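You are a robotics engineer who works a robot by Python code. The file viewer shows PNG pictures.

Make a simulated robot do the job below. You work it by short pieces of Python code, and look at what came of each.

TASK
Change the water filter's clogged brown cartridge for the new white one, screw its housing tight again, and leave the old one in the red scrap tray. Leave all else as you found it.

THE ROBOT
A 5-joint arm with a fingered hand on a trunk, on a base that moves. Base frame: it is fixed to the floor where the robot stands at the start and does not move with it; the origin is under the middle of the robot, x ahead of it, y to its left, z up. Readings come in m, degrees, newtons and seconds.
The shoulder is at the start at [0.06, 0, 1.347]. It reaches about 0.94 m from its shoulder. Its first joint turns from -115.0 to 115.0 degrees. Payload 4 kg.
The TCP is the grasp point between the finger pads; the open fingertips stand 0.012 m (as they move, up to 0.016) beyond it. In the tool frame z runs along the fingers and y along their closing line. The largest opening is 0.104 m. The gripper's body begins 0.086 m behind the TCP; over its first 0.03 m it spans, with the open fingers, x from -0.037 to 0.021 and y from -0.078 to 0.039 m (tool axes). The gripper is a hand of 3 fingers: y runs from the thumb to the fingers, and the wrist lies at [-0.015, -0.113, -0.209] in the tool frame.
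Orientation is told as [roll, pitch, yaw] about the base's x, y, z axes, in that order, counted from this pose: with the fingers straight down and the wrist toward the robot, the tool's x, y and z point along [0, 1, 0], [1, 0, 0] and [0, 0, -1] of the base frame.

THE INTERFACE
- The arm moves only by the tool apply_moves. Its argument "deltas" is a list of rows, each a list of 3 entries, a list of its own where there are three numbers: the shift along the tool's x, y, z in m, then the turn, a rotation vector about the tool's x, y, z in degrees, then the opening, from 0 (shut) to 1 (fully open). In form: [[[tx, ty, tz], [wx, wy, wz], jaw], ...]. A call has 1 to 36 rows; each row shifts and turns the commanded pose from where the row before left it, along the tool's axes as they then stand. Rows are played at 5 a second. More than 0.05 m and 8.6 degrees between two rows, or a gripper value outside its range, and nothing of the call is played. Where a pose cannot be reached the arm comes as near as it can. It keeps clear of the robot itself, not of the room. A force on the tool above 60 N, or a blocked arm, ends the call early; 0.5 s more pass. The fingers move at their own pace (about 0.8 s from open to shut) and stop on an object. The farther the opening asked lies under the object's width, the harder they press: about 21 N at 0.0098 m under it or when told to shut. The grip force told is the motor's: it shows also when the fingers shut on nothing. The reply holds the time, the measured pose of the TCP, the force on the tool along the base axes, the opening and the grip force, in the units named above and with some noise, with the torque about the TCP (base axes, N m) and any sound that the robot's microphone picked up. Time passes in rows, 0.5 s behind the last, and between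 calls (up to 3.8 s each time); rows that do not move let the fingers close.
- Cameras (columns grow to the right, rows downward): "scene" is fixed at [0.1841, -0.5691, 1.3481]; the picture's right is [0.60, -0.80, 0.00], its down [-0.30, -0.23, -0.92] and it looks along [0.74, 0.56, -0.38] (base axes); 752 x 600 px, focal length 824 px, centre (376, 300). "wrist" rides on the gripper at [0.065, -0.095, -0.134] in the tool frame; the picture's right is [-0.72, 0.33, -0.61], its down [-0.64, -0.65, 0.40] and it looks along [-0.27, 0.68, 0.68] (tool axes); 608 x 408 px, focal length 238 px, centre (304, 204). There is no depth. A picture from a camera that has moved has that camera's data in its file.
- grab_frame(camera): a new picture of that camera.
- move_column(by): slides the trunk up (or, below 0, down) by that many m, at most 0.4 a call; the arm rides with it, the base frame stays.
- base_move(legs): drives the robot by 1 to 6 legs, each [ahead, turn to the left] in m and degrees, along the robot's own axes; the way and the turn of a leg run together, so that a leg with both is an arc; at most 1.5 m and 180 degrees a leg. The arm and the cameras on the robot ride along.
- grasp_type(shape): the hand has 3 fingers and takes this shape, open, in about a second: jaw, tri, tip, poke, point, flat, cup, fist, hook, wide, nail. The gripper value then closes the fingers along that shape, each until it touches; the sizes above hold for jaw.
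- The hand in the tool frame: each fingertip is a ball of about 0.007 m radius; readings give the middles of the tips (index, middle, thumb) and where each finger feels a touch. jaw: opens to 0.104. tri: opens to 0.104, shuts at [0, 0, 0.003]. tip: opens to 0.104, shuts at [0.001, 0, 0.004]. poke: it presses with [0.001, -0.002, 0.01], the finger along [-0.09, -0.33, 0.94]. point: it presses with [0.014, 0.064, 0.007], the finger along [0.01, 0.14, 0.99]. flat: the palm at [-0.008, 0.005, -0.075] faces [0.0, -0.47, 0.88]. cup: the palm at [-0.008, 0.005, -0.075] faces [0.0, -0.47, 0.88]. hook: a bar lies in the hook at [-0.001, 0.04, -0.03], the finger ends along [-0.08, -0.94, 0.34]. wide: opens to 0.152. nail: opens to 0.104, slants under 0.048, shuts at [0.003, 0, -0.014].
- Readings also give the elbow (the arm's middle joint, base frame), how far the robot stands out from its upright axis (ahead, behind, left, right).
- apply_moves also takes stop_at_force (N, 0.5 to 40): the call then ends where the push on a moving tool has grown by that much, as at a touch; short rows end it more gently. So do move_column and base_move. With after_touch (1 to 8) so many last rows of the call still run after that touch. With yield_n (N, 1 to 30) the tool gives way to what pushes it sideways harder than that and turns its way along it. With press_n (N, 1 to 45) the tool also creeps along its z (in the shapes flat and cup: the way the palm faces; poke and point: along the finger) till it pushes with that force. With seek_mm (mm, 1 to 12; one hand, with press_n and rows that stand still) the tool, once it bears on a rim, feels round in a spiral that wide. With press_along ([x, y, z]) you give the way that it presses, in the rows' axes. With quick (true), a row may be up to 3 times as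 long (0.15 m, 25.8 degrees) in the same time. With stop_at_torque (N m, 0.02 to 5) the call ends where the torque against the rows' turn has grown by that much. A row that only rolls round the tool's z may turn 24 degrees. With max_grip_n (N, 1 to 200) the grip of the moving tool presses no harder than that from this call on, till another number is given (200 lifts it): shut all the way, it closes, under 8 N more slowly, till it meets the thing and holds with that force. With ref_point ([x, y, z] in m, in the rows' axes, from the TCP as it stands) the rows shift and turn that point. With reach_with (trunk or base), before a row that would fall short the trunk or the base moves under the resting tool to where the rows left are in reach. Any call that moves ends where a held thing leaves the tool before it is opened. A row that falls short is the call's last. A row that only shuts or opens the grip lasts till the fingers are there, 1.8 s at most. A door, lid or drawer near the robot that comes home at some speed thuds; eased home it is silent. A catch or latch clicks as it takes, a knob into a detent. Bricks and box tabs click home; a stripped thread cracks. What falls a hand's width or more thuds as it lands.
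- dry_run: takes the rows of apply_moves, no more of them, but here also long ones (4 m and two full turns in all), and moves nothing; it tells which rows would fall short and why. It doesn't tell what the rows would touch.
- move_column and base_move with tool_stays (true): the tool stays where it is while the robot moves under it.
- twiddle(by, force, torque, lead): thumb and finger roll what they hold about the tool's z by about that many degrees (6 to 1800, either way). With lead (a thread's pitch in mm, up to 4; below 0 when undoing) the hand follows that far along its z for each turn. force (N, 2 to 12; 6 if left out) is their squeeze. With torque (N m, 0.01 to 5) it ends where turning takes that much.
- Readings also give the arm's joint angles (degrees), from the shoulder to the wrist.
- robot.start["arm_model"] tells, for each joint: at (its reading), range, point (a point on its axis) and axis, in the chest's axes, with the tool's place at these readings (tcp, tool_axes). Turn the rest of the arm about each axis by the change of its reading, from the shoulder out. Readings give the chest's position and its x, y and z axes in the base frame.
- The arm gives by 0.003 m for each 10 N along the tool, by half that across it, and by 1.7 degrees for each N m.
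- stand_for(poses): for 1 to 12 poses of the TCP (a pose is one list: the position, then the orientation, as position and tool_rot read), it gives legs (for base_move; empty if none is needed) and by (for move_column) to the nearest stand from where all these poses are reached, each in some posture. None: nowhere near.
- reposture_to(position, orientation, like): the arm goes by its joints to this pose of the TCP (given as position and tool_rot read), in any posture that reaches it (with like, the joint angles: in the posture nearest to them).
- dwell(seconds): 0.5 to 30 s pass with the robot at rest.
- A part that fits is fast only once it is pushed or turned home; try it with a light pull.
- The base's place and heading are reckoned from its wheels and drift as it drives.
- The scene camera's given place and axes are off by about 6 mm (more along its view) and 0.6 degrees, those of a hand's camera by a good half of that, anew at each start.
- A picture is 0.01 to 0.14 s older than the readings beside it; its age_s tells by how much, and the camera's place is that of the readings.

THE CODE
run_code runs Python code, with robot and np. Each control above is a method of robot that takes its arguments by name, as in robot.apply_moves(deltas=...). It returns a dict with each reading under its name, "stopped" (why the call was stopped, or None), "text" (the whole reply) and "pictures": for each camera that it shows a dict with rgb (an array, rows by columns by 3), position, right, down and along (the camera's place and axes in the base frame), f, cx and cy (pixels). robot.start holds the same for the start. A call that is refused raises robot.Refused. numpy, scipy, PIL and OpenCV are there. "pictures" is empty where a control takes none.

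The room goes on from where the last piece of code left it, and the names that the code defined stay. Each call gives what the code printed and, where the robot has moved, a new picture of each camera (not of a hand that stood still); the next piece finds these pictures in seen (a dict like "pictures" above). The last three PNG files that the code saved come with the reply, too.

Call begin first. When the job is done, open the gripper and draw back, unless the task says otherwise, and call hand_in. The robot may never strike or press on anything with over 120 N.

Request:
begin()

```text
The code runs in /workdir/runs/start0.
t: 0.0
position: [0.4017, -0.197, 1.0222]
tool_rot: [2.7, -28.5, -34.8]
force: [0.3, 0.2, 0.2]
torque: [0.02, 0.0, -0.01]
width: 0.1034
finger_force: 0.1
shape: jaw
fingertips: [[0.0057, 0.058, 0.0027], [-0.0107, 0.0589, 0.0039], [0.0001, -0.0587, 0.0026]]
joint angles: [32.4, 59.4, 0.0, 145.8, 0.0, -90.8, 2.6]
elbow: [0.3245, -0.1685, 1.4882]
trunk travel left (down, up): [-0.86, 0.13]
robot x, y, heading: [0.0017, 0.0022, 0.1]
stands out: [0.46, 0.286, 0.326, 0.326]
chest position: [0.0009, 0.0001, 1.3464]
chest axes: [[1.0, 0.0, 0.0], [0.0, 1.0, 0.0], [0.0, 0.0, 1.0]]
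at 0 s; pictures: scene, wrist
```

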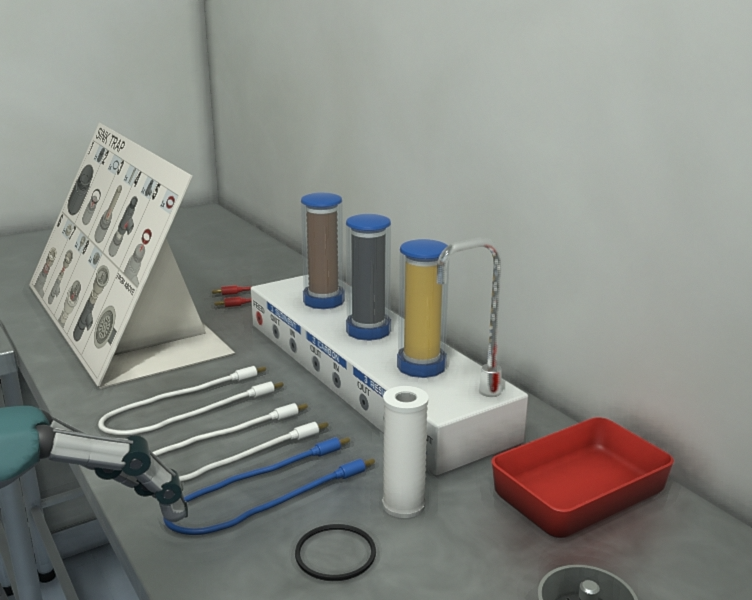

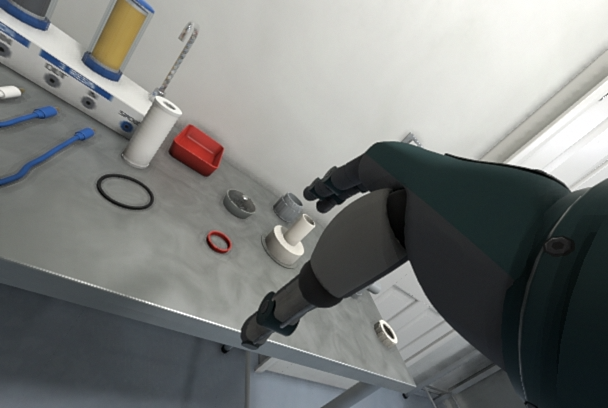

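```python
import json
from PIL import Image
s=robot.start
for k,v in s.items():
    if k!='pictures': print(k, v)
for k,p in s['pictures'].items():
    print(k,{a:(b if a!='rgb' else b.shape) for a,b in p.items()})
im=Image.fromarray(s['pictures']['scene']['rgb'])
im.crop((230,170,560,540)).resize((1320,1480),Image.LANCZOS).save('a.png')
```

```text
stopped None
text t: 0.0
position: [0.4017, -0.197, 1.0222]
tool_rot: [2.7, -28.5, -34.8]
force: [0.3, 0.2, 0.2]
torque: [0.02, 0.0, -0.01]
width: 0.1034
finger_force: 0.1
shape: jaw
fingertips: [[0.0057, 0.058, 0.0027], [-0.0107, 0.0589, 0.0039], [0.0001, -0.0587, 0.0026]]
joint angles: [32.4, 59.4, 0.0, 145.8, 0.0, -90.8, 2.6]
elbow: [0.3245, -0.1685, 1.4882]
trunk travel left (down, up): [-0.86, 0.13]
robot x, y, heading: [0.0017, 0.0022, 0.1]
stands out: [0.46, 0.286, 0.326, 0.326]
chest position: [0.0009, 0.0001, 1.3464]
chest axes: [[1.0, 0.0, 0.0], [0.0, 1.0, 0.0], [0.0, 0.0, 1.0]]
t 0.0
position [0.4017, -0.197, 1.0222]
tool_rot [2.7, -28.5, -34.8]
force [0.3, 0.2, 0.2]
torque [0.02, 0.0, -0.01]
width 0.1034
finger_force 0.1
shape jaw
fingertips [[0.0057, 0.058, 0.0027], [-0.0107, 0.0589, 0.0039], [0.0001, -0.0587, 0.0026]]
joint angles [32.4, 59.4, 0.0, 145.8, 0.0, -90.8, 2.6]
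elbow [0.3245, -0.1685, 1.4882]
trunk travel left (down, up) [-0.86, 0.13]
robot x, y, heading [0.0017, 0.0022, 0.1]
stands out [0.46, 0.286, 0.326, 0.326]
chest position [0.0009, 0.0001, 1.3464]
chest axes [[1.0, 0.0, 0.0], [0.0, 1.0, 0.0], [0.0, 0.0, 1.0]]
arm_model {'at': [32.43, 59.4, 0.0, 145.83, 0.0, -90.81, 2.58], 'range': [[-112.0, 112.0], [-18.0, 155.0], [0.0, 0.0], [2.0, 147.0], [0.0, 0.0], [-115.0, 115.0], [-172.0, 172.0]], 'point': [[0.06, 0.0, -0.0999], [0.06, 0.0, 0.0001], [0.1339, -0.047, 0.0519], [0.3226, -0.1668, 0.1407], [0.3103, -0.159, 0.0221], [0.2235, -0.1039, -0.1961], [0.2773, -0.1381, -0.225]], 'axis': [[0.0, 0.0, -1.0], [0.5362, 0.8441, 0.0], [0.0, 0.0, 0.0], [0.5362, 0.8441, 0.0], [0.0, 0.0, 0.0], [0.5362, 0.8441, 0.0], [0.7686, -0.4883, -0.4133]], 'slides': [False, False, False, False, False, False, False], 'tcp': [0.4013, -0.1971, -0.3248], 'tool_axes': [[0.5514, 0.8332, 0.0411], [0.7216, -0.5011, 0.4778], [0.4187, -0.2338, -0.8775]]}
scene {'position': array([ 0.1841, -0.5691,  1.3481]), 'right': array([ 0.6041, -0.7969,  0.    ]), 'down': array([-0.3043, -0.2306, -0.9243]), 'along': array([ 0.7366,  0.5583, -0.3818]), 'f': 824.2, 'cx': 376.0, 'cy': 300.0, 'age_s': 0.079, 'rgb': (600, 752, 3)}
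wrist {'position': array([ 0.3134, -0.0652,  1.0961]), 'right': array([-0.4183, -0.6199,  0.6639]), 'down': array([-0.655 , -0.3005, -0.6932]), 'along': array([ 0.6293, -0.7248, -0.2803]), 'f': 237.7, 'cx': 304.0, 'cy': 204.0, 'age_s': 0.035, 'rgb': (408, 608, 3)}
at 0 s; pictures: a.png
```

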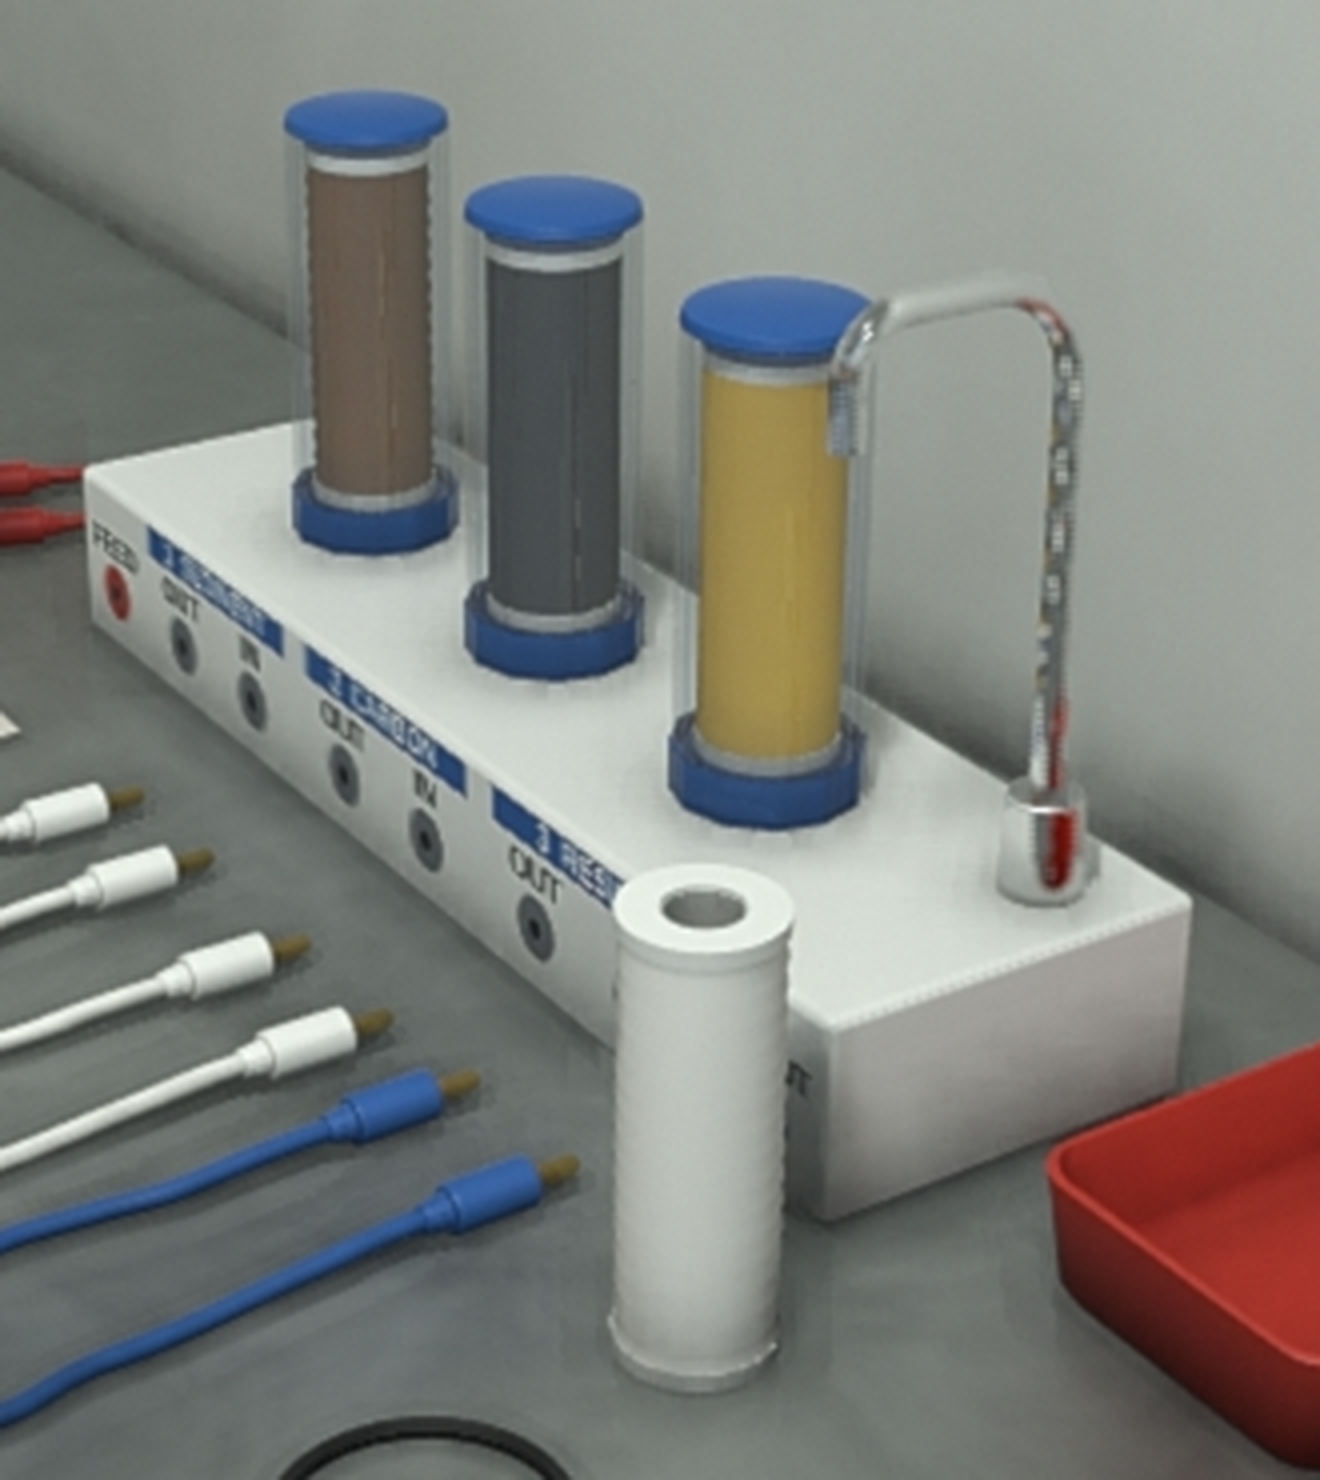

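```python
from scipy.spatial.transform import Rotation as Rot
import cv2
np.set_printoptions(precision=4,suppress=True)
R0=np.array([[0,1,0],[1,0,0],[0,0,-1.]]).T
def Rof(rpy): return Rot.from_euler('xyz',rpy,degrees=True).as_matrix()@R0
def rpyof(R): return Rot.from_matrix(R@R0.T).as_euler('xyz',degrees=True)
print(Rof(s['tool_rot']).T)
def ray(p,u,v):
    d=np.array(p['along'])+np.array(p['right'])*(u-p['cx'])/p['f']+np.array(p['down'])*(v-p['cy'])/p['f']
    return np.array(p['position']),d/np.linalg.norm(d)
def proj(p,X):
    d=np.array(X)-p['position']; z=d@p['along']
    return np.array([p['cx']+p['f']*(d@p['right'])/z,p['cy']+p['f']*(d@p['down'])/z])
def onz(p,u,v,z):
    o,d=ray(p,u,v); return o+d*(z-o[2])/d[2]
def tri(obs):
    A=np.zeros((3,3));b=np.zeros(3)
    for p,u,v in obs:
        o,d=ray(p,u,v);M=np.eye(3)-np.outer(d,d);A+=M;b+=M@o
    X=np.linalg.solve(A,b)
    return X,[np.round(proj(p,X)-[u,v],1) for p,u,v in obs]
S0=s['pictures']['scene'];W0=s['pictures']['wrist']
print('white top',tri([(S0,405.5,397),(W0,168,103)]))
print('oring',tri([(S0,335.5,551),(W0,125,191)]))
print('blue tip',tri([(S0,374,461),(W0,95,130)]))
print('spout base',tri([(S0,491,372),(W0,160,92)]))
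print('out3',tri([(S0,364,402),(W0,53,80)]))
Image.fromarray(W0['rgb']).crop((0,0,330,280)).resize((1320,1120),Image.LANCZOS).save('a.png')
Image.fromarray(S0['rgb']).crop((10,110,260,400)).resize((1000,1160),Image.LANCZOS).save('b.png')
```

```text
[[ 0.5516  0.8331  0.0414]
 [ 0.7216 -0.5016  0.4772]
 [ 0.4183 -0.2333 -0.8778]]
white top (array([ 0.7696, -0.1617,  0.9506]), [array([ 0. , -0.1]), array([-0.,  0.])])
oring (array([ 0.669 , -0.1532,  0.8257]), [array([ 0.2, -0.9]), array([-0.1,  0.5])])
blue tip (array([ 0.7995, -0.0998,  0.8347]), [array([0. , 0.9]), array([ 0. , -0.6])])
spout base (array([ 0.9249, -0.1712,  0.915 ]), [array([0.2, 1.4]), array([ 0. , -0.8])])
out3 (array([ 0.8706, -0.0306,  0.853 ]), [array([0.1, 1.1]), array([-0.1, -0.9])])
at 0 s; pictures: a.png, b.png
```

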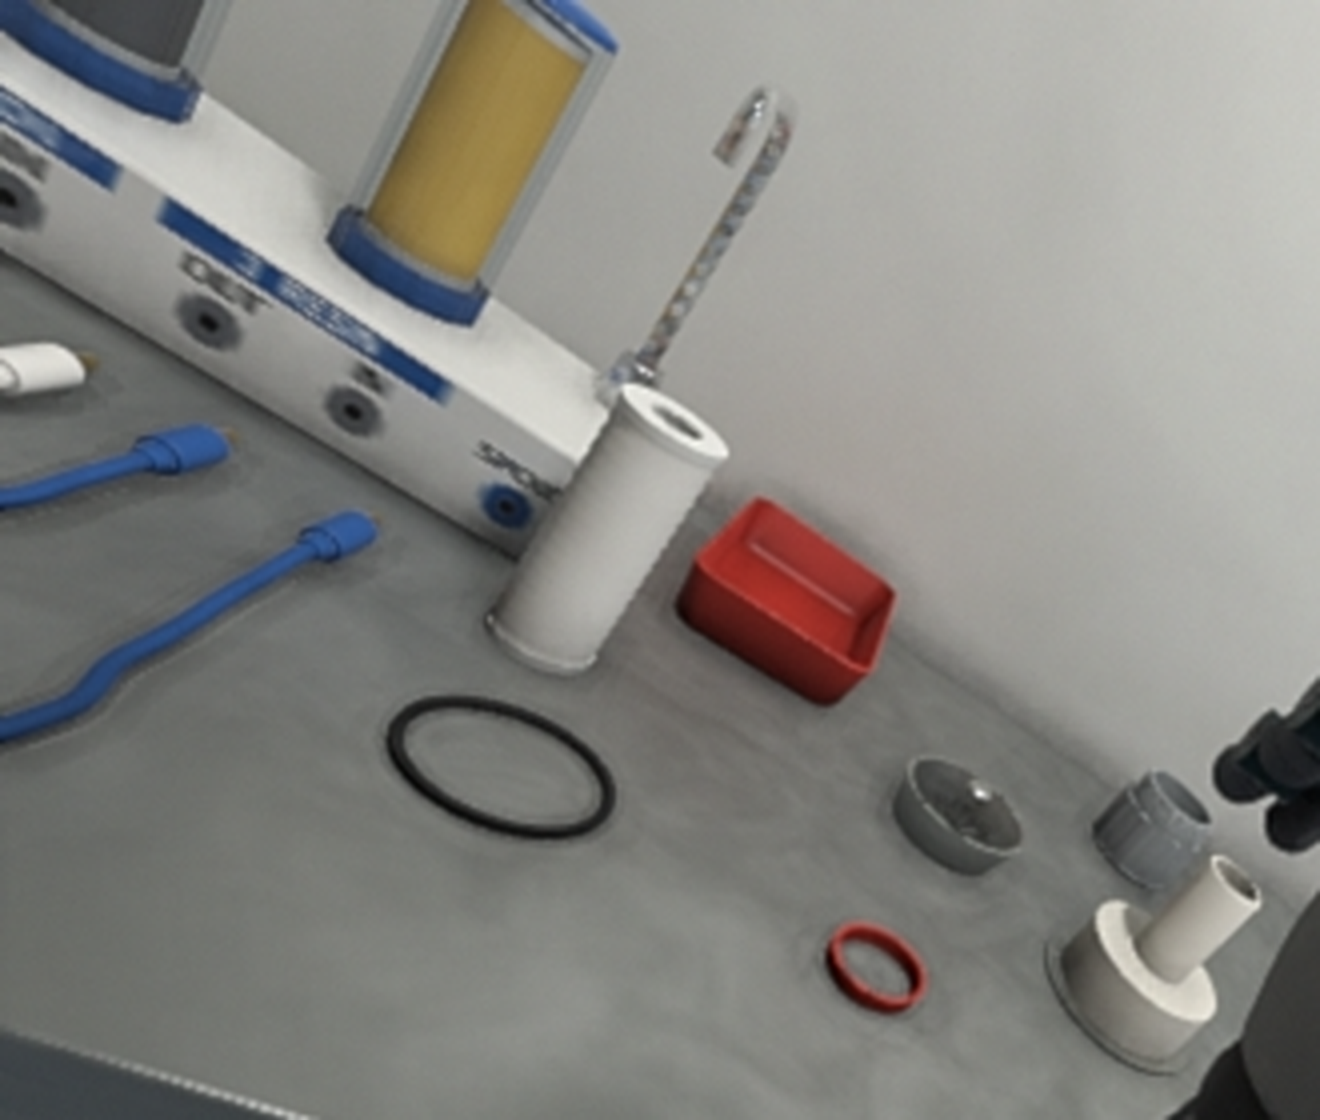

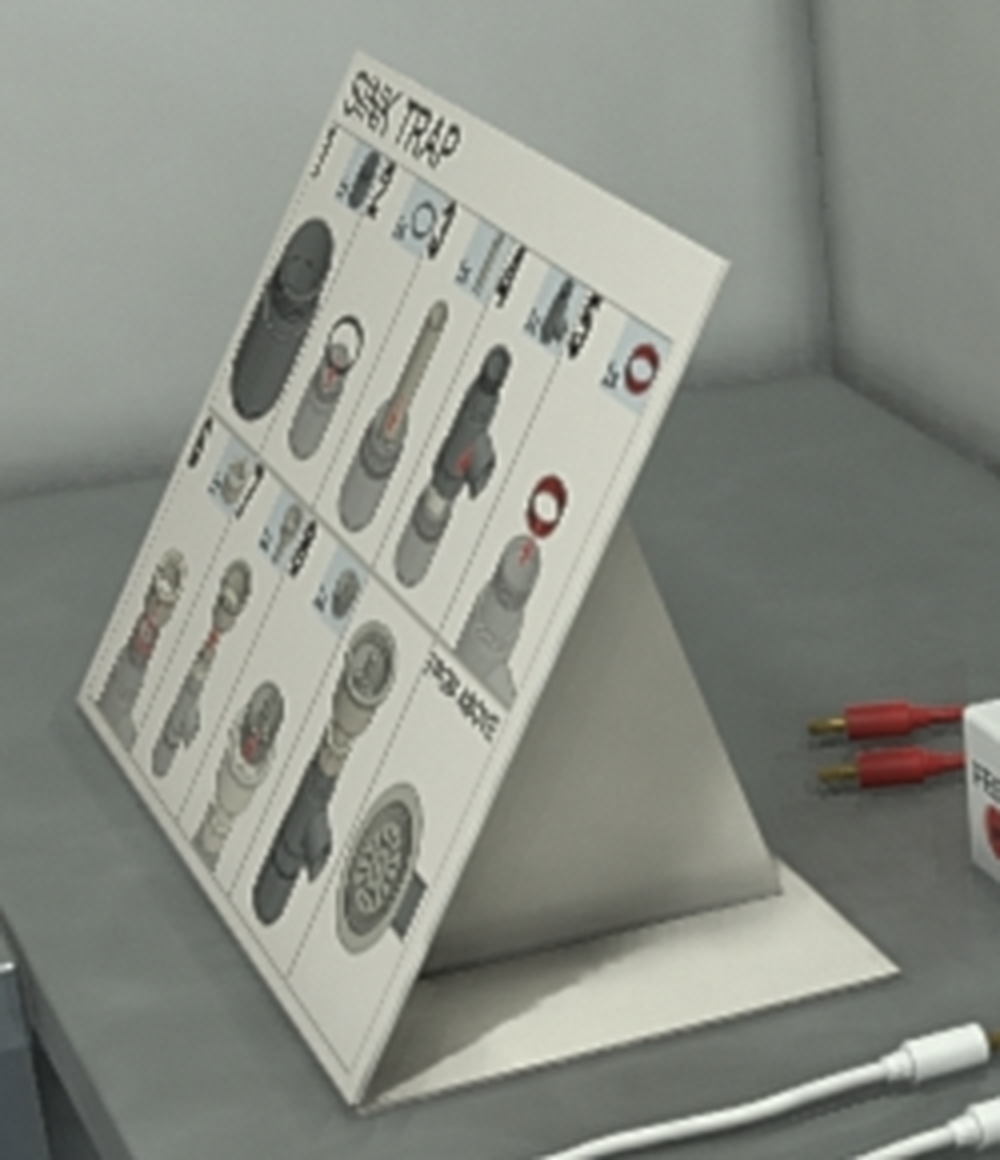

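```python
ZT=0.824
def c2(u,v): return 230+u/4,170+v/4
for n,(u,v) in dict(box_fr_bot=c2(828,1220),box_br_bot=c2(1175,1095),box_fl_bot=c2(92,622),card_fr=(99,387),card_br=(235,353),card_fl=(30,286),tbl_edge1=(0,322),tbl_edge2=(143,600),wall1=(218,204),wall2=(752,540),whitebot=(404,507),bluebend=(165,522),whitebend=(100,422),w1=(262,367),w2=(283,384),w3=(307,406),w4=(328,425),b1=(350,440)).items():
    print(n,onz(S0,u,v,ZT))
def onvert(p,u,v,xy):
    o,d=ray(p,u,v); t=((np.array(xy)-o[:2])@d[:2])/(d[:2]@d[:2]); return o+t*d
fr=onz(S0,*c2(828,1220),ZT); print('box top',onvert(S0,*c2(833,1025),fr[:2]))
ZB=onvert(S0,*c2(833,1025),fr[:2])[2]
for n,(u,v),(u2,v2),w in [('brown',c2(376,523),c2(366,116),163/4),('carbon',c2(555,643),c2(554,205),178/4),('resin',c2(767,783),c2(777,312),195/4)]:
    P=onz(S0,u,v,ZB);T=onvert(S0,u2,v2,P[:2]); print(n,P,T,'dia',w*((T-S0['position'])@S0['along'])/S0['f'])
T=np.array([0.7696,-0.1617,0.9506]);print('white dia',180/4*((T-S0['position'])@S0['along'])/S0['f'])
for n,(u,v) in dict(a=(493,458),b=(600,417),c=(674,461),d=(560,513)).items(): print('tray',n,onz(S0,u,v,ZT+0.035))
print('traybot',onz(S0,558,537,ZT))
print('card top',onvert(S0,193,176,onz(S0,170,365,ZT)[:2]))
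```

```text
box_fr_bot [ 0.8339 -0.1608  0.824 ]
box_br_bot [ 0.9483 -0.2069  0.824 ]
box_fl_bot [0.9976 0.2866 0.824 ]
card_fr [0.7323 0.3075 0.824 ]
card_br [0.913  0.2384 0.824 ]
card_fl [0.8829 0.7147 0.824 ]
tbl_edge1 [0.768  0.6116 0.824 ]
tbl_edge2 [ 0.5162 -0.0586  0.824 ]
wall1 [1.4387 0.8417 0.824 ]
wall2 [ 0.9277 -0.4664  0.824 ]
whitebot [ 0.7652 -0.165   0.824 ]
bluebend [0.5995 0.0127 0.824 ]
whitebend [0.6785 0.2303 0.824 ]
w1 [0.9048 0.1762 0.824 ]
w2 [0.8859 0.1187 0.824 ]
w3 [0.8613 0.0541 0.824 ]
w4 [0.842  0.0029 0.824 ]
b1 [ 0.8318 -0.0397  0.824 ]
box top [ 0.8337 -0.1604  0.8859]
brown [1.0274 0.1657 0.8859] [1.0276 0.1656 1.0395] dia 0.056823277168902266
carbon [0.9834 0.049  0.8859] [0.9835 0.0488 1.0395] dia 0.05678179231995365
resin [ 0.9408 -0.0662  0.8859] [ 0.9406 -0.0659  1.0388] dia 0.056563167812175144
white dia 0.04425179555933025
tray a [ 0.8526 -0.2183  0.859 ]
tray b [ 1.0017 -0.2745  0.859 ]
tray c [ 0.963  -0.3733  0.859 ]
tray d [ 0.8089 -0.3163  0.859 ]
traybot [ 0.8174 -0.3133  0.824 ]
card top [0.8725 0.2485 1.0903]
at 0 s; pictures: none, as the robot has not moved
```

```python
AM=s['arm_model']
last=s
def pose(r=None):
    r=r or last
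    return np.array(r['position']),Rof(r['tool_rot'])
def Rz(a): return Rot.from_euler('z',a,degrees=True).as_matrix()
def Ry(a): return Rot.from_euler('y',a,degrees=True).as_matrix()
TA=np.array(AM['tool_axes']).T
ax7=TA.T@np.array(AM['axis'][6]); ax7/=np.linalg.norm(ax7)
wr=TA.T@(np.array(AM['point'][5])-np.array(AM['tcp']))
print(ax7,wr)
def shoulder(r=None):
    r=r or last
    return np.array(r['chest position'])+np.array(r['chest axes']).T@np.array([0.06,0,0])
def feas(P,tilt=0,roll=0,sh=None):
    # tilt>0: fingers tip away from the robot; roll about the wrist's roll axis
    sh=shoulder() if sh is None else sh
    Rl=Ry(-tilt)@R0@Rot.from_rotvec(ax7*np.radians(roll)).as_matrix()
    off=(Rl@wr)[1]
    d=np.array(P)[:2]-sh[:2]
    yaw=np.degrees(np.arctan2(d[1],d[0])+np.arcsin(off/np.linalg.norm(d)))
    return Rz(yaw)@Rl
def params(R):
    a=R@ax7; yaw=np.degrees(np.arctan2(a[1],a[0]))
    el=np.degrees(np.arctan2(a[2],np.hypot(a[0],a[1])))
    a0=R0@ax7; tilt=el-np.degrees(np.arctan2(a0[2],a0[0]))
    M=(Rz(yaw)@Ry(-tilt)@R0).T@R
    return yaw,tilt,np.degrees(Rot.from_matrix(M).as_rotvec()@ax7)
print(params(pose()[1]), rpyof(feas(pose()[0],*params(pose()[1])[1:])))
JAW=1.0
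def rows_from(poses,jaw,start=None):
    P,R=start or pose(); rows=[]
    for i,(P2,R2) in enumerate(poses):
        j=jaw[i] if hasattr(jaw,'__len__') else jaw
        rows.append([(R.T@(P2-P)).tolist(),np.degrees(Rot.from_matrix(R.T@R2).as_rotvec()).tolist(),float(j)])
        P,R=P2,R2
    return rows
def show(r):
    print('t',r['t'],'pos',r['position'],'rot',r['tool_rot'],'F',r['force'],'T',r['torque'],'w',r['width'],'ff',r['finger_force'],'stop',r['stopped'])
    extra=[l for l in r['text'].split('\n') if l.split(':')[0] not in ('t','position','tool_rot','force','torque','width','finger_force','shape','fingertips','elbow','trunk travel left (down, up)','robot x, y, heading','stands out','chest position','chest axes')]
    print('   ',' | '.join(extra))
def do(fn,quiet=False,**k):
    global last
    r=getattr(robot,fn)(**k); last=r
    if not quiet: show(r)
    return r
def path(P2,tilt=0,roll=0,step=0.03,astep=5,start=None):
    P,R=start or pose(); _,t0,r0=params(R); P2=np.array(P2,float)
    R2=feas(P2,tilt,roll)
    ang=np.degrees(Rot.from_matrix(R.T@R2).magnitude())
    n=int(max(1,np.ceil(np.linalg.norm(P2-P)/step),np.ceil(ang/astep),np.ceil(abs(tilt-t0)/astep),np.ceil(abs(roll-r0)/astep)))
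    out=[]
    for i in range(1,n+1):
        f=i/n; Q=P+(P2-P)*f
        out.append((Q,feas(Q,t0+(tilt-t0)*f,r0+(roll-r0)*f)))
    return out
def go(P2,tilt=0,roll=0,jaw=None,step=0.03,astep=5,dry=False,quiet=False,**k):
    global JAW
    if jaw is not None and not dry: JAW=jaw
    rows=rows_from(path(P2,tilt,roll,step,astep),JAW)
    if dry: print(robot.dry_run(deltas=rows[:36])['text']); return
    for i in range(0,len(rows),36):
        r=do('apply_moves',quiet=quiet,deltas=rows[i:i+36],**k)
        if r['stopped']: break
    return r
go([0.45,-0.15,1.15],10,0,dry=True)
```

```text
[-0.      0.6018  0.7986] [-0.0151 -0.1135 -0.2092]
(np.float64(-32.43348999221229), np.float64(28.54896523308459), np.float64(2.605662914485328)) [  2.6991 -28.5    -34.8389]
would fall short: row 1, 2, 3, 4, 5 (row 1: joint 3 at its end (1 is at the shoulder); short by 0.02 m and 3.0 degrees; another posture of the arm reaches the last pose; with reach_with the robot looks for a place from which the rows are in reach)
fingertips at the last pose, as now bent (base frame): [[0.505, -0.167, 1.157], [0.499, -0.183, 1.156], [0.397, -0.127, 1.137]]
at 0 s; pictures: scene, wrist
```

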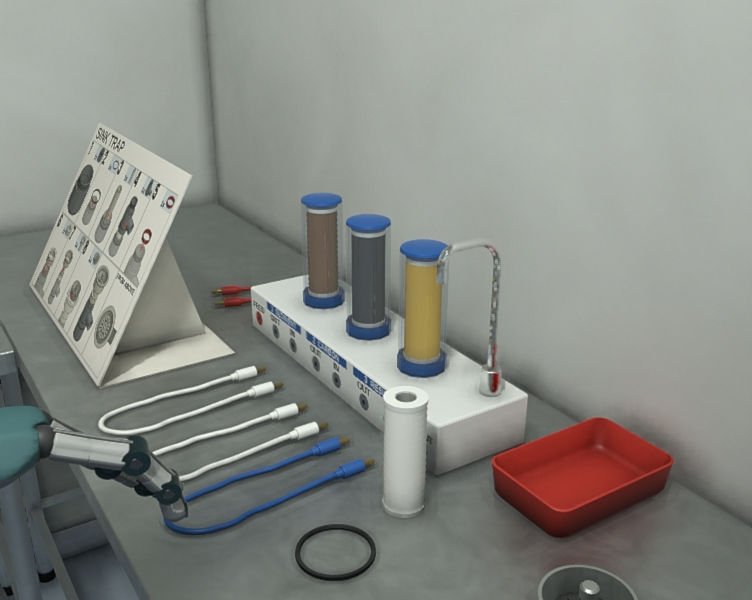

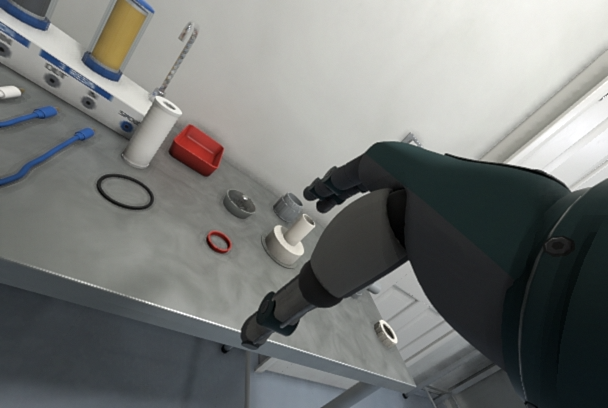

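```python
do('move_column',by=0.12)
go([0.40,-0.02,1.14],0,0,dry=True)
go([0.40,-0.02,1.14],0,0)
```

```text
t 2.1 pos [0.4013, -0.1968, 1.1395] rot [2.7, -28.5, -34.8] F [0.0, 0.5, -0.4] T [0.04, -0.01, 0.0] w 0.1034 ff 0.1 stop None
    joint angles: [32.4, 59.7, 0.0, 145.7, 0.0, -90.9, 2.6]
would fall short: row 1, 2, 3, 4, 5, 6, 7 (row 1: joint 3 at its end (1 is at the shoulder); short by 0.01 m and 2.0 degrees; the last pose is in reach with the trunk moved by -0.7 m; with reach_with the robot looks for a place from which the rows are in reach)
fingertips at the last pose, as now bent (base frame): [[0.458, -0.021, 1.139], [0.457, -0.038, 1.138], [0.341, -0.014, 1.14]]
t 2.7 pos [0.4018, -0.1874, 1.1415] rot [2.2, -26.8, -33.0] F [0.4, -0.9, 0.6] T [0.0, 0.02, 0.01] w 0.1034 ff 0.0 stop None
    joint angles: [31.1, 58.3, 0.0, 146.6, 0.0, -88.7, 2.1] | out of reach, approached as far as the arm can: row 1 (row 1: joint 3 at its end (1 is at the shoulder); short by 0.011 m and 2.0 degrees) | joints allow a turn about the tool's z of: [0.0, 0.0]
at 3 s; pictures: scene, wrist
```

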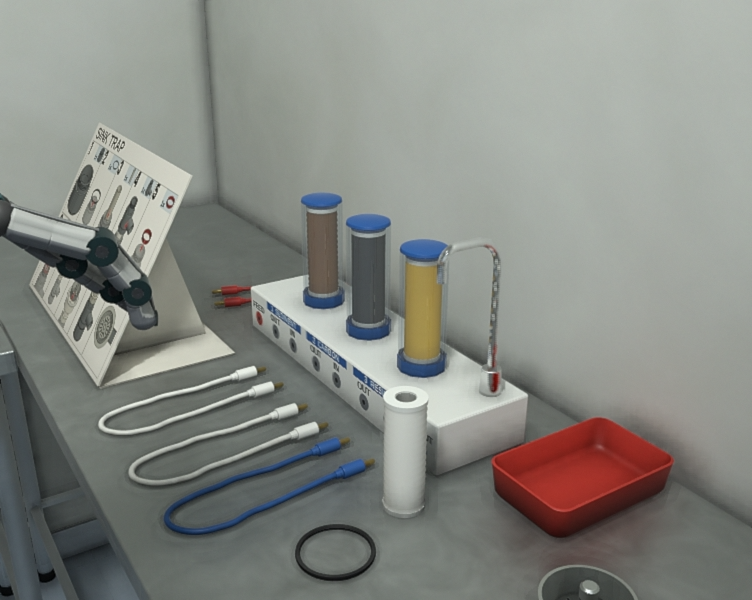

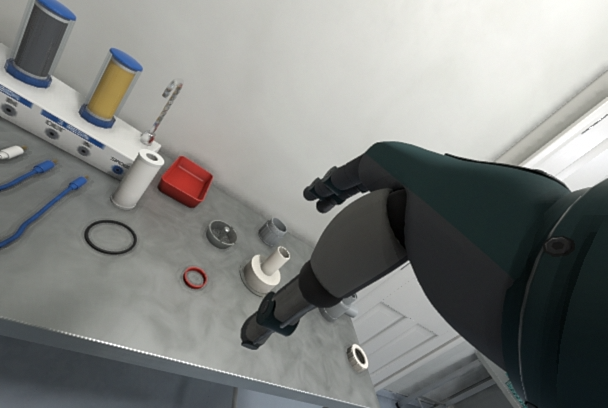

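```python
from scipy.optimize import least_squares
IDX=[0,1,3,5,6]
PT=np.array(AM['point']);AXS=np.array(AM['axis']);AT=np.array(AM['at']);RNG=np.array(AM['range'])
def fk(q5):
    P=np.array(AM['tcp']);R=TA.copy();E=PT[3].copy();W=PT[5].copy()
    for k in reversed(range(5)):
        j=IDX[k];M=Rot.from_rotvec(AXS[j]/np.linalg.norm(AXS[j])*np.radians(q5[k]-AT[j])).as_matrix()
        P=PT[j]+M@(P-PT[j]);R=M@R
        if j<3:E=PT[j]+M@(E-PT[j])
        if j<5:W=PT[j]+M@(W-PT[j])
    return P,R,E,W
def ik(P,R,chest=None,q0=None):
    cp,ca=chest or (np.array(last['chest position']),np.array(last['chest axes']).T)
    Pc=ca.T@(np.array(P)-cp);Rc=ca.T@R
    q0=np.array(last['joint angles'])[IDX] if q0 is None else q0
    def f(q):
        p,r,_,_=fk(q);return np.r_[p-Pc,0.2*Rot.from_matrix(r@Rc.T).as_rotvec()]
    o=least_squares(f,np.clip(q0,RNG[IDX,0]+.01,RNG[IDX,1]-.01),bounds=(RNG[IDX,0],RNG[IDX,1]))
    return np.round(o.x,1),round(float(np.linalg.norm(o.fun)),4)
for P,t in [([0.5,-0.02,1.14],0),([0.48,-0.02,1.12],0),([0.45,0.1,1.1],0),([0.5,0,1.2],10)]:
    print(P,t,ik(P,feas(P,t)))
go([0.48,-0.18,1.13],20,0,dry=True)
```

```text
[0.5, -0.02, 1.14] 0 (array([  4.7,  41.2, 132.7, -30.9,   0. ]), 0.0)
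[0.48, -0.02, 1.12] 0 (array([  4.9,  44.5, 134.7, -36.2,   0. ]), 0.0)
[0.45, 0.1, 1.1] 0 (array([-12.1,  48.2, 136.1, -41.3,   0. ]), 0.0)
[0.5, 0, 1.2] 10 (array([  2.1,  32.3, 141. , -40.3,   0. ]), 0.0)
every row is in reach
fingertips at the last pose, as now bent (base frame): [[0.533, -0.197, 1.147], [0.527, -0.213, 1.146], [0.431, -0.156, 1.108]]
at 3 s; pictures: scene, wrist
```

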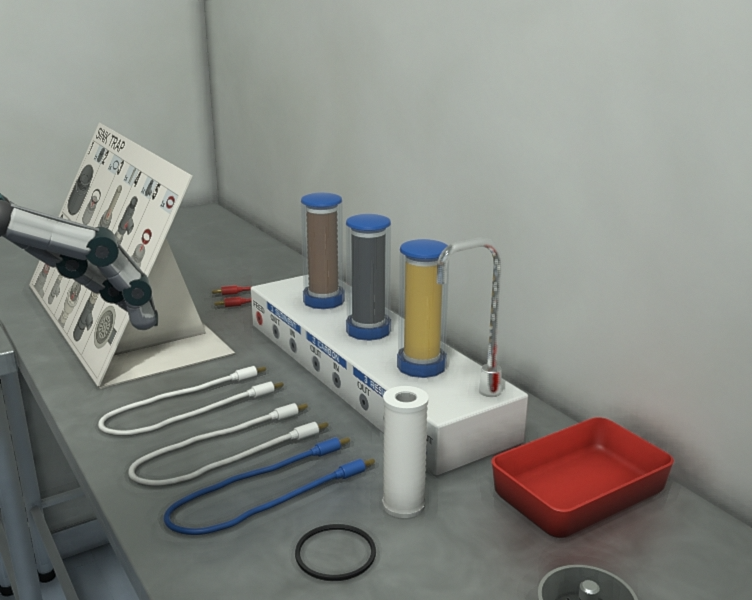

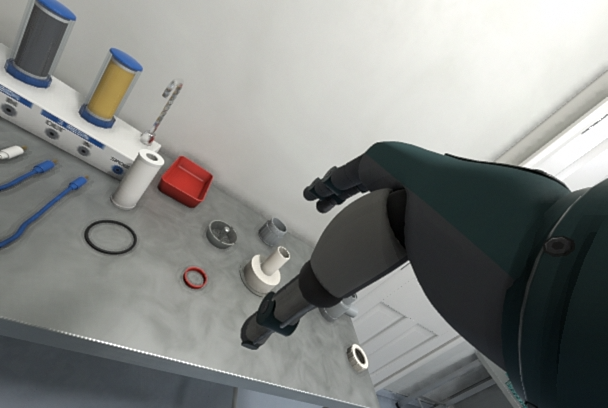

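```python
go([0.48,-0.18,1.13],20,0)
go([0.50,0.0,1.13],0,0)
A1=robot.grab_frame(camera='wrist')['pictures']['wrist']
go([0.40,0.22,1.10],-15,0)
A2=robot.grab_frame(camera='wrist')['pictures']['wrist']
Image.fromarray(A1['rgb']).resize((1216,816),Image.LANCZOS).save('a.png')
```

```text
t 3.8 pos [0.4806, -0.1824, 1.1317] rot [0.1, -19.9, -25.5] F [-0.1, 0.9, -0.7] T [-0.02, -0.02, -0.02] w 0.1037 ff 0.0 stop None
    joint angles: [25.3, 52.3, 0.0, 135.6, 0.0, -64.8, 0.2] | joints allow a turn about the tool's z of: [0.0, 0.0]
t 5.6 pos [0.4988, 0.0005, 1.1259] rot [-0.1, 0.1, -1.8] F [0.6, 0.4, 0.4] T [-0.02, 0.02, -0.01] w 0.1037 ff 0.0 stop None
    joint angles: [1.9, 43.6, 0.0, 132.2, 0.0, -32.8, -0.1] | joints allow a turn about the tool's z of: [0.0, 0.0]
t 7.8 pos [0.4048, 0.2225, 1.1023] rot [0.0, 14.7, 30.8] F [0.9, 0.7, -0.2] T [-0.03, 0.02, -0.03] w 0.1037 ff 0.0 stop None
    joint angles: [-30.5, 45.2, 0.0, 126.9, 0.0, -14.4, -0.2] | joints allow a turn about the tool's z of: [0.0, 0.0]
at 8 s; pictures: scene, wrist, a.png
```

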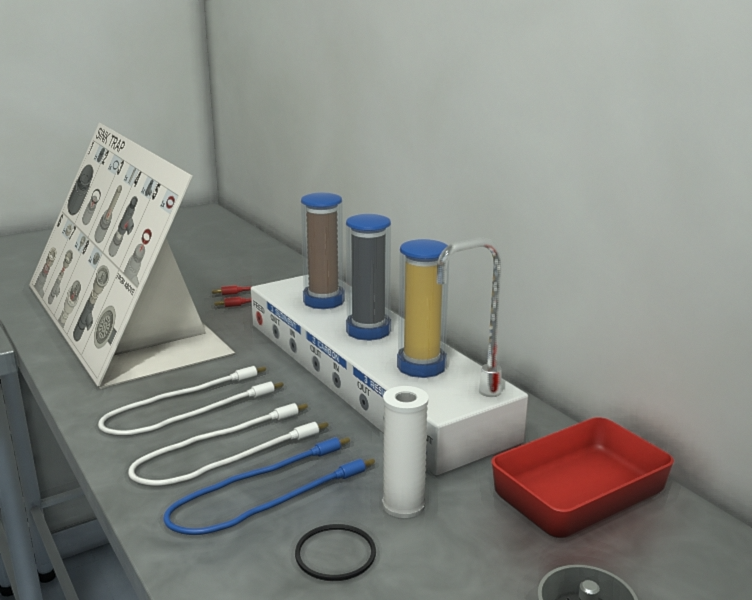

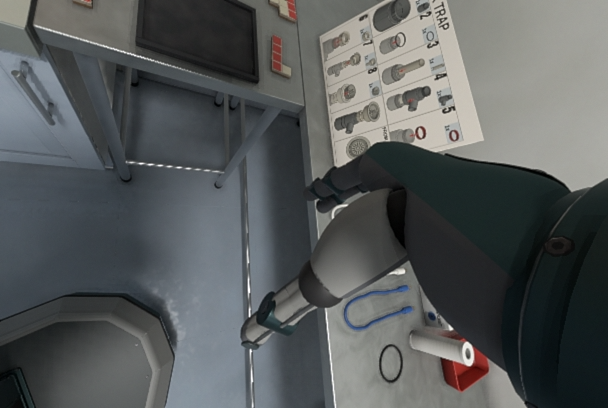

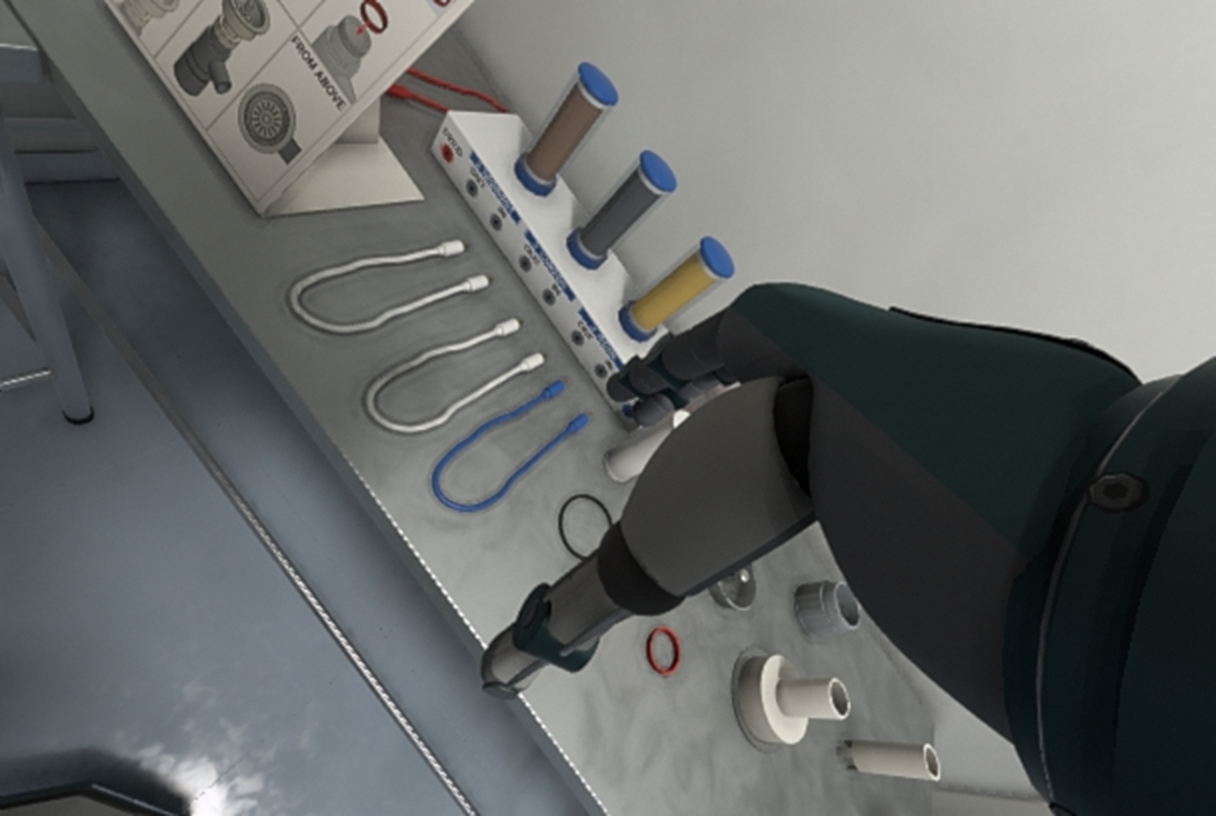

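```python
nn=np.array([np.cos(np.radians(-20.3)),np.sin(np.radians(-20.3)),0]);tt=np.array([-nn[1],nn[0],0])
def nt(P): return np.round([P@nn,P@tt,P[2]],3)
X,e=tri([(S0,12,350),(A1,21,24),(A2,303,103)]);print('side corner',X,nt(X),e)
print('side near corner',nt(onz(A2,33,25,X[2])))
X,e=tri([(S0,46,578),(A1,39.5,209),(A2,219,186)]);print('leg foot',X,nt(X),e)
print('foot2',nt(onz(A2,126,181,0)),'cab',nt(onz(A2,108,168,0.1)),nt(onz(A2,0,160,0.1)))
for z in (0.1,0.15,0.2,0.25):
    print('rail',z,nt(onz(A2,248,300,z)),nt(onz(A1,200,355,z)))
for u,v in [(0,320),(70,294),(125,295),(160,312),(175,350),(166,405)]:
    print('base',onz(A2,u,v,0.2),onz(A2,u,v,0.3))
print('brown top',tri([(S0,321.5,199),(A1,299,42)]))
print('carbon top',tri([(S0,368.5,221.2),(A1,329.5,85.5)]))
print('resin top',tri([(S0,424.2,248),(A1,358.5,128.5)]))
print('card corner',tri([(S0,193,176),(A2,483,140)]),nt(tri([(S0,193,176),(A2,483,140)])[0]))
print('edge',nt(onz(A2,310,200,ZT)),nt(onz(A2,332,400,ZT)))
Image.fromarray(A2['rgb']).resize((1216,816),Image.LANCZOS).save('a.png')
```

```text
side corner [0.7195 0.4832 0.8309] [0.507 0.703 0.831] [array([4. , 0.6]), array([-9.5, -3.2]), array([1.8, 1.1])]
side near corner [0.049 0.699 0.831]
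leg foot [0.5905 0.374  0.5221] [0.424 0.556 0.522] [array([-35.4,  27. ]), array([-10.5, -12.1]), array([18. ,  7.2])]
foot2 [0.081 0.731 0.   ] cab [0.031 0.749 0.1  ] [-0.253  0.742  0.1  ]
rail 0.1 [0.583 0.162 0.1  ] [ 0.585 -0.089  0.1  ]
rail 0.15 [0.567 0.17  0.15 ] [ 0.575 -0.076  0.15 ]
rail 0.2 [0.551 0.178 0.2  ] [ 0.565 -0.063  0.2  ]
rail 0.25 [0.535 0.186 0.25 ] [ 0.555 -0.051  0.25 ]
base [-0.0626  0.2778  0.2   ] [-0.0263  0.275   0.3   ]
base [0.0843 0.2747 0.2   ] [0.1068 0.2722 0.3   ]
base [0.2073 0.2034 0.2   ] [0.2181 0.2076 0.3   ]
base [0.2804 0.0978 0.2   ] [0.2843 0.112  0.3   ]
base [ 0.2809 -0.0478  0.2   ] [ 0.2847 -0.0198  0.3   ]
base [ 0.2033 -0.1927  0.2   ] [ 0.2145 -0.151   0.3   ]
brown top (array([1.0045, 0.1465, 1.0442]), [array([-0.5,  2.6]), array([ 1.1, -1.4])])
carbon top (array([0.9663, 0.0363, 1.0434]), [array([-0.4,  2.1]), array([ 0.9, -0.9])])
resin top (array([ 0.9278, -0.0737,  1.0413]), [array([-0.5,  2.1]), array([ 0.9, -0.8])])
card corner (array([0.8656, 0.2414, 1.0891]), [array([-0.3,  2.8]), array([ 2.3, -1. ])]) [0.728 0.527 1.089]
edge [0.502 0.463 0.824] [0.51  0.07  0.824]
at 8 s; pictures: a.png
```

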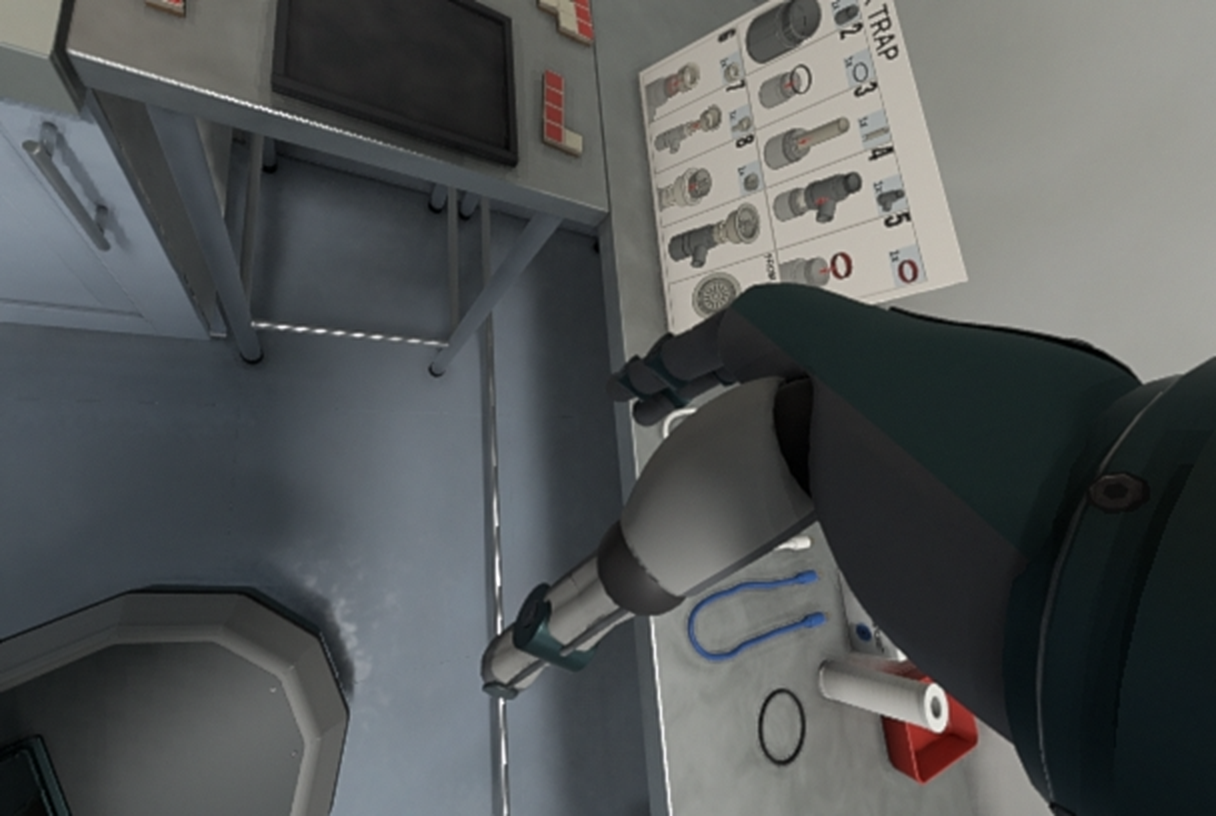

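```python
go([0.47,0.15,1.13],0,0)
go([0.53,0.0,1.2],10,0)
G=0.18*nn+0.27*tt
x,y,h=last['robot x, y, heading']
a=np.degrees(np.arctan2(G[1]-y,G[0]-x));d=np.hypot(G[0]-x,G[1]-y)
print(G,a,d)
r=do('base_move',legs=[[0,float(a-h)],[float(d),0],[0,float(-18-a)]])
print(r['text'])
```

```text
t 9.1 pos [0.4684, 0.15, 1.1298] rot [0.2, -0.2, 18.0] F [-0.3, 0.4, -0.2] T [0.02, -0.01, -0.01] w 0.1037 ff 0.1 stop None
    joint angles: [-18.2, 42.9, 0.0, 133.1, 0.0, -33.1, 0.3] | joints allow a turn about the tool's z of: [0.0, 0.0]
t 10.8 pos [0.5307, -0.0001, 1.2011] rot [0.0, -10.0, -2.0] F [-1.2, -0.3, -0.6] T [-0.03, -0.01, 0.01] w 0.1037 ff 0.0 stop None
    joint angles: [1.9, 33.7, 0.0, 135.5, 0.0, -36.1, 0.0] | joints allow a turn about the tool's z of: [0.0, 0.0]
[0.2625 0.1908 0.    ] 35.871043956252166 0.3218319686196515
t 16.9 pos [0.7669, 0.0372, 1.2006] rot [-0.1, -9.9, -19.0] F [0.4, 0.0, -0.4] T [-0.01, 0.0, 0.03] w 0.1037 ff 0.1 stop None
    joint angles: [1.9, 33.8, 0.0, 135.5, 0.0, -36.2, 0.0]
t: 16.9
position: [0.7669, 0.0372, 1.2006]
tool_rot: [-0.1, -9.9, -19.0]
force: [0.4, 0.0, -0.4]
torque: [-0.01, 0.0, 0.03]
width: 0.1037
finger_force: 0.1
shape: jaw
fingertips: [[0.0057, 0.058, 0.0027], [-0.0107, 0.0589, 0.0039], [0.0001, -0.0587, 0.0026]]
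joint angles: [1.9, 33.8, 0.0, 135.5, 0.0, -36.2, 0.0]
elbow: [0.5244, 0.1069, 1.7259]
trunk travel left (down, up): [-0.98, 0.01]
robot x, y, heading: [0.2579, 0.1922, -17.2]
stands out: [0.602, 0.286, 0.326, 0.326]
chest position: [0.2604, 0.1923, 1.4677]
chest axes: [[0.956, -0.2933, -0.0001], [0.2933, 0.956, 0.0], [0.0001, 0.0, 1.0]]
at 17 s; pictures: scene, wrist
```

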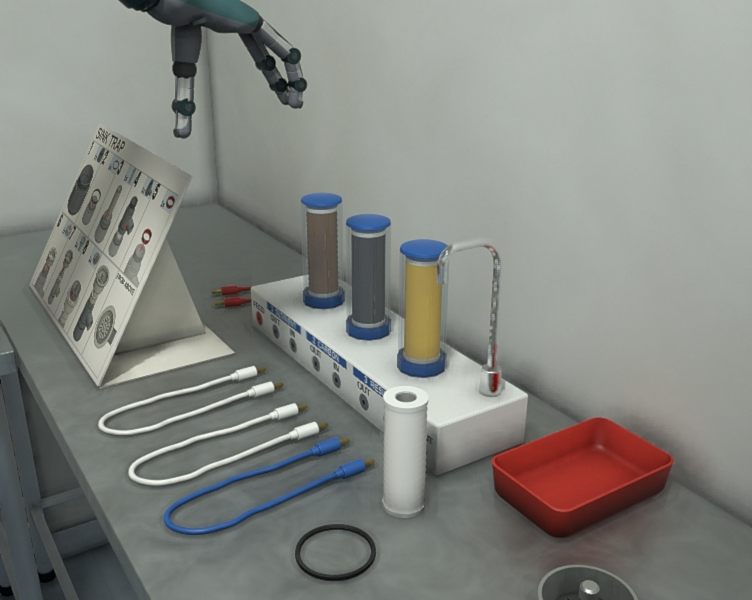

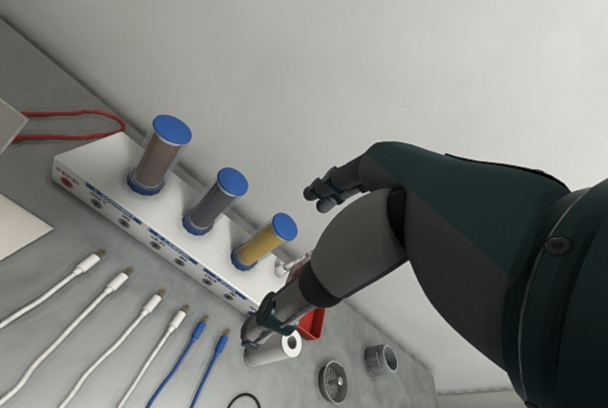

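```python
def snap():
    a=robot.grab_frame(camera='wrist');b=robot.grab_frame(camera='scene')
    return dict(w=a['pictures']['wrist'],s=b['pictures']['scene'],r=a,r2=b)
V=[snap()]
print(V[0]['r'].keys())
chs=[V[0]['r']['chest position'],V[0]['r2']['chest position'],last['chest position']]
print(chs, V[0]['r']['position'],V[0]['r2']['position'])
for P,t,ro in [([0.88,0.10,1.15],0,0),([0.98,0.13,1.13],0,0),([0.98,0.0,1.13],0,0),([0.9,-0.12,1.13],0,0)]:
    print(ik(P,feas(P,t,ro)))
    go(P,t,ro); do('dwell',quiet=True,seconds=0.5); V.append(snap())
def sheet(ims,cols,name,scale=1):
    h,w=ims[0].shape[:2];rows=(len(ims)+cols-1)//cols
    M=np.zeros((rows*h,cols*w,3),np.uint8)
    for i,im in enumerate(ims): M[i//cols*h:(i//cols+1)*h,i%cols*w:(i%cols+1)*w]=im
    Image.fromarray(M).resize((int(M.shape[1]*scale),int(M.shape[0]*scale)),Image.LANCZOS).save(name)
sheet([v['w']['rgb'] for v in V[1:]],2,'a.png')
sheet([v['s']['rgb'] for v in V[1:]],2,'b.png')
```

```text
dict_keys(['stopped', 'text', 'taken', 'pictures'])
Traceback (most recent call last):
  File "code10", line 7, in <module>
    chs=[V[0]['r']['chest position'],V[0]['r2']['chest position'],last['chest position']]
         ~~~~~~~~~^^^^^^^^^^^^^^^^^^
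KeyError: 'chest position'
at 17 s; pictures: none, as the robot has not moved
```

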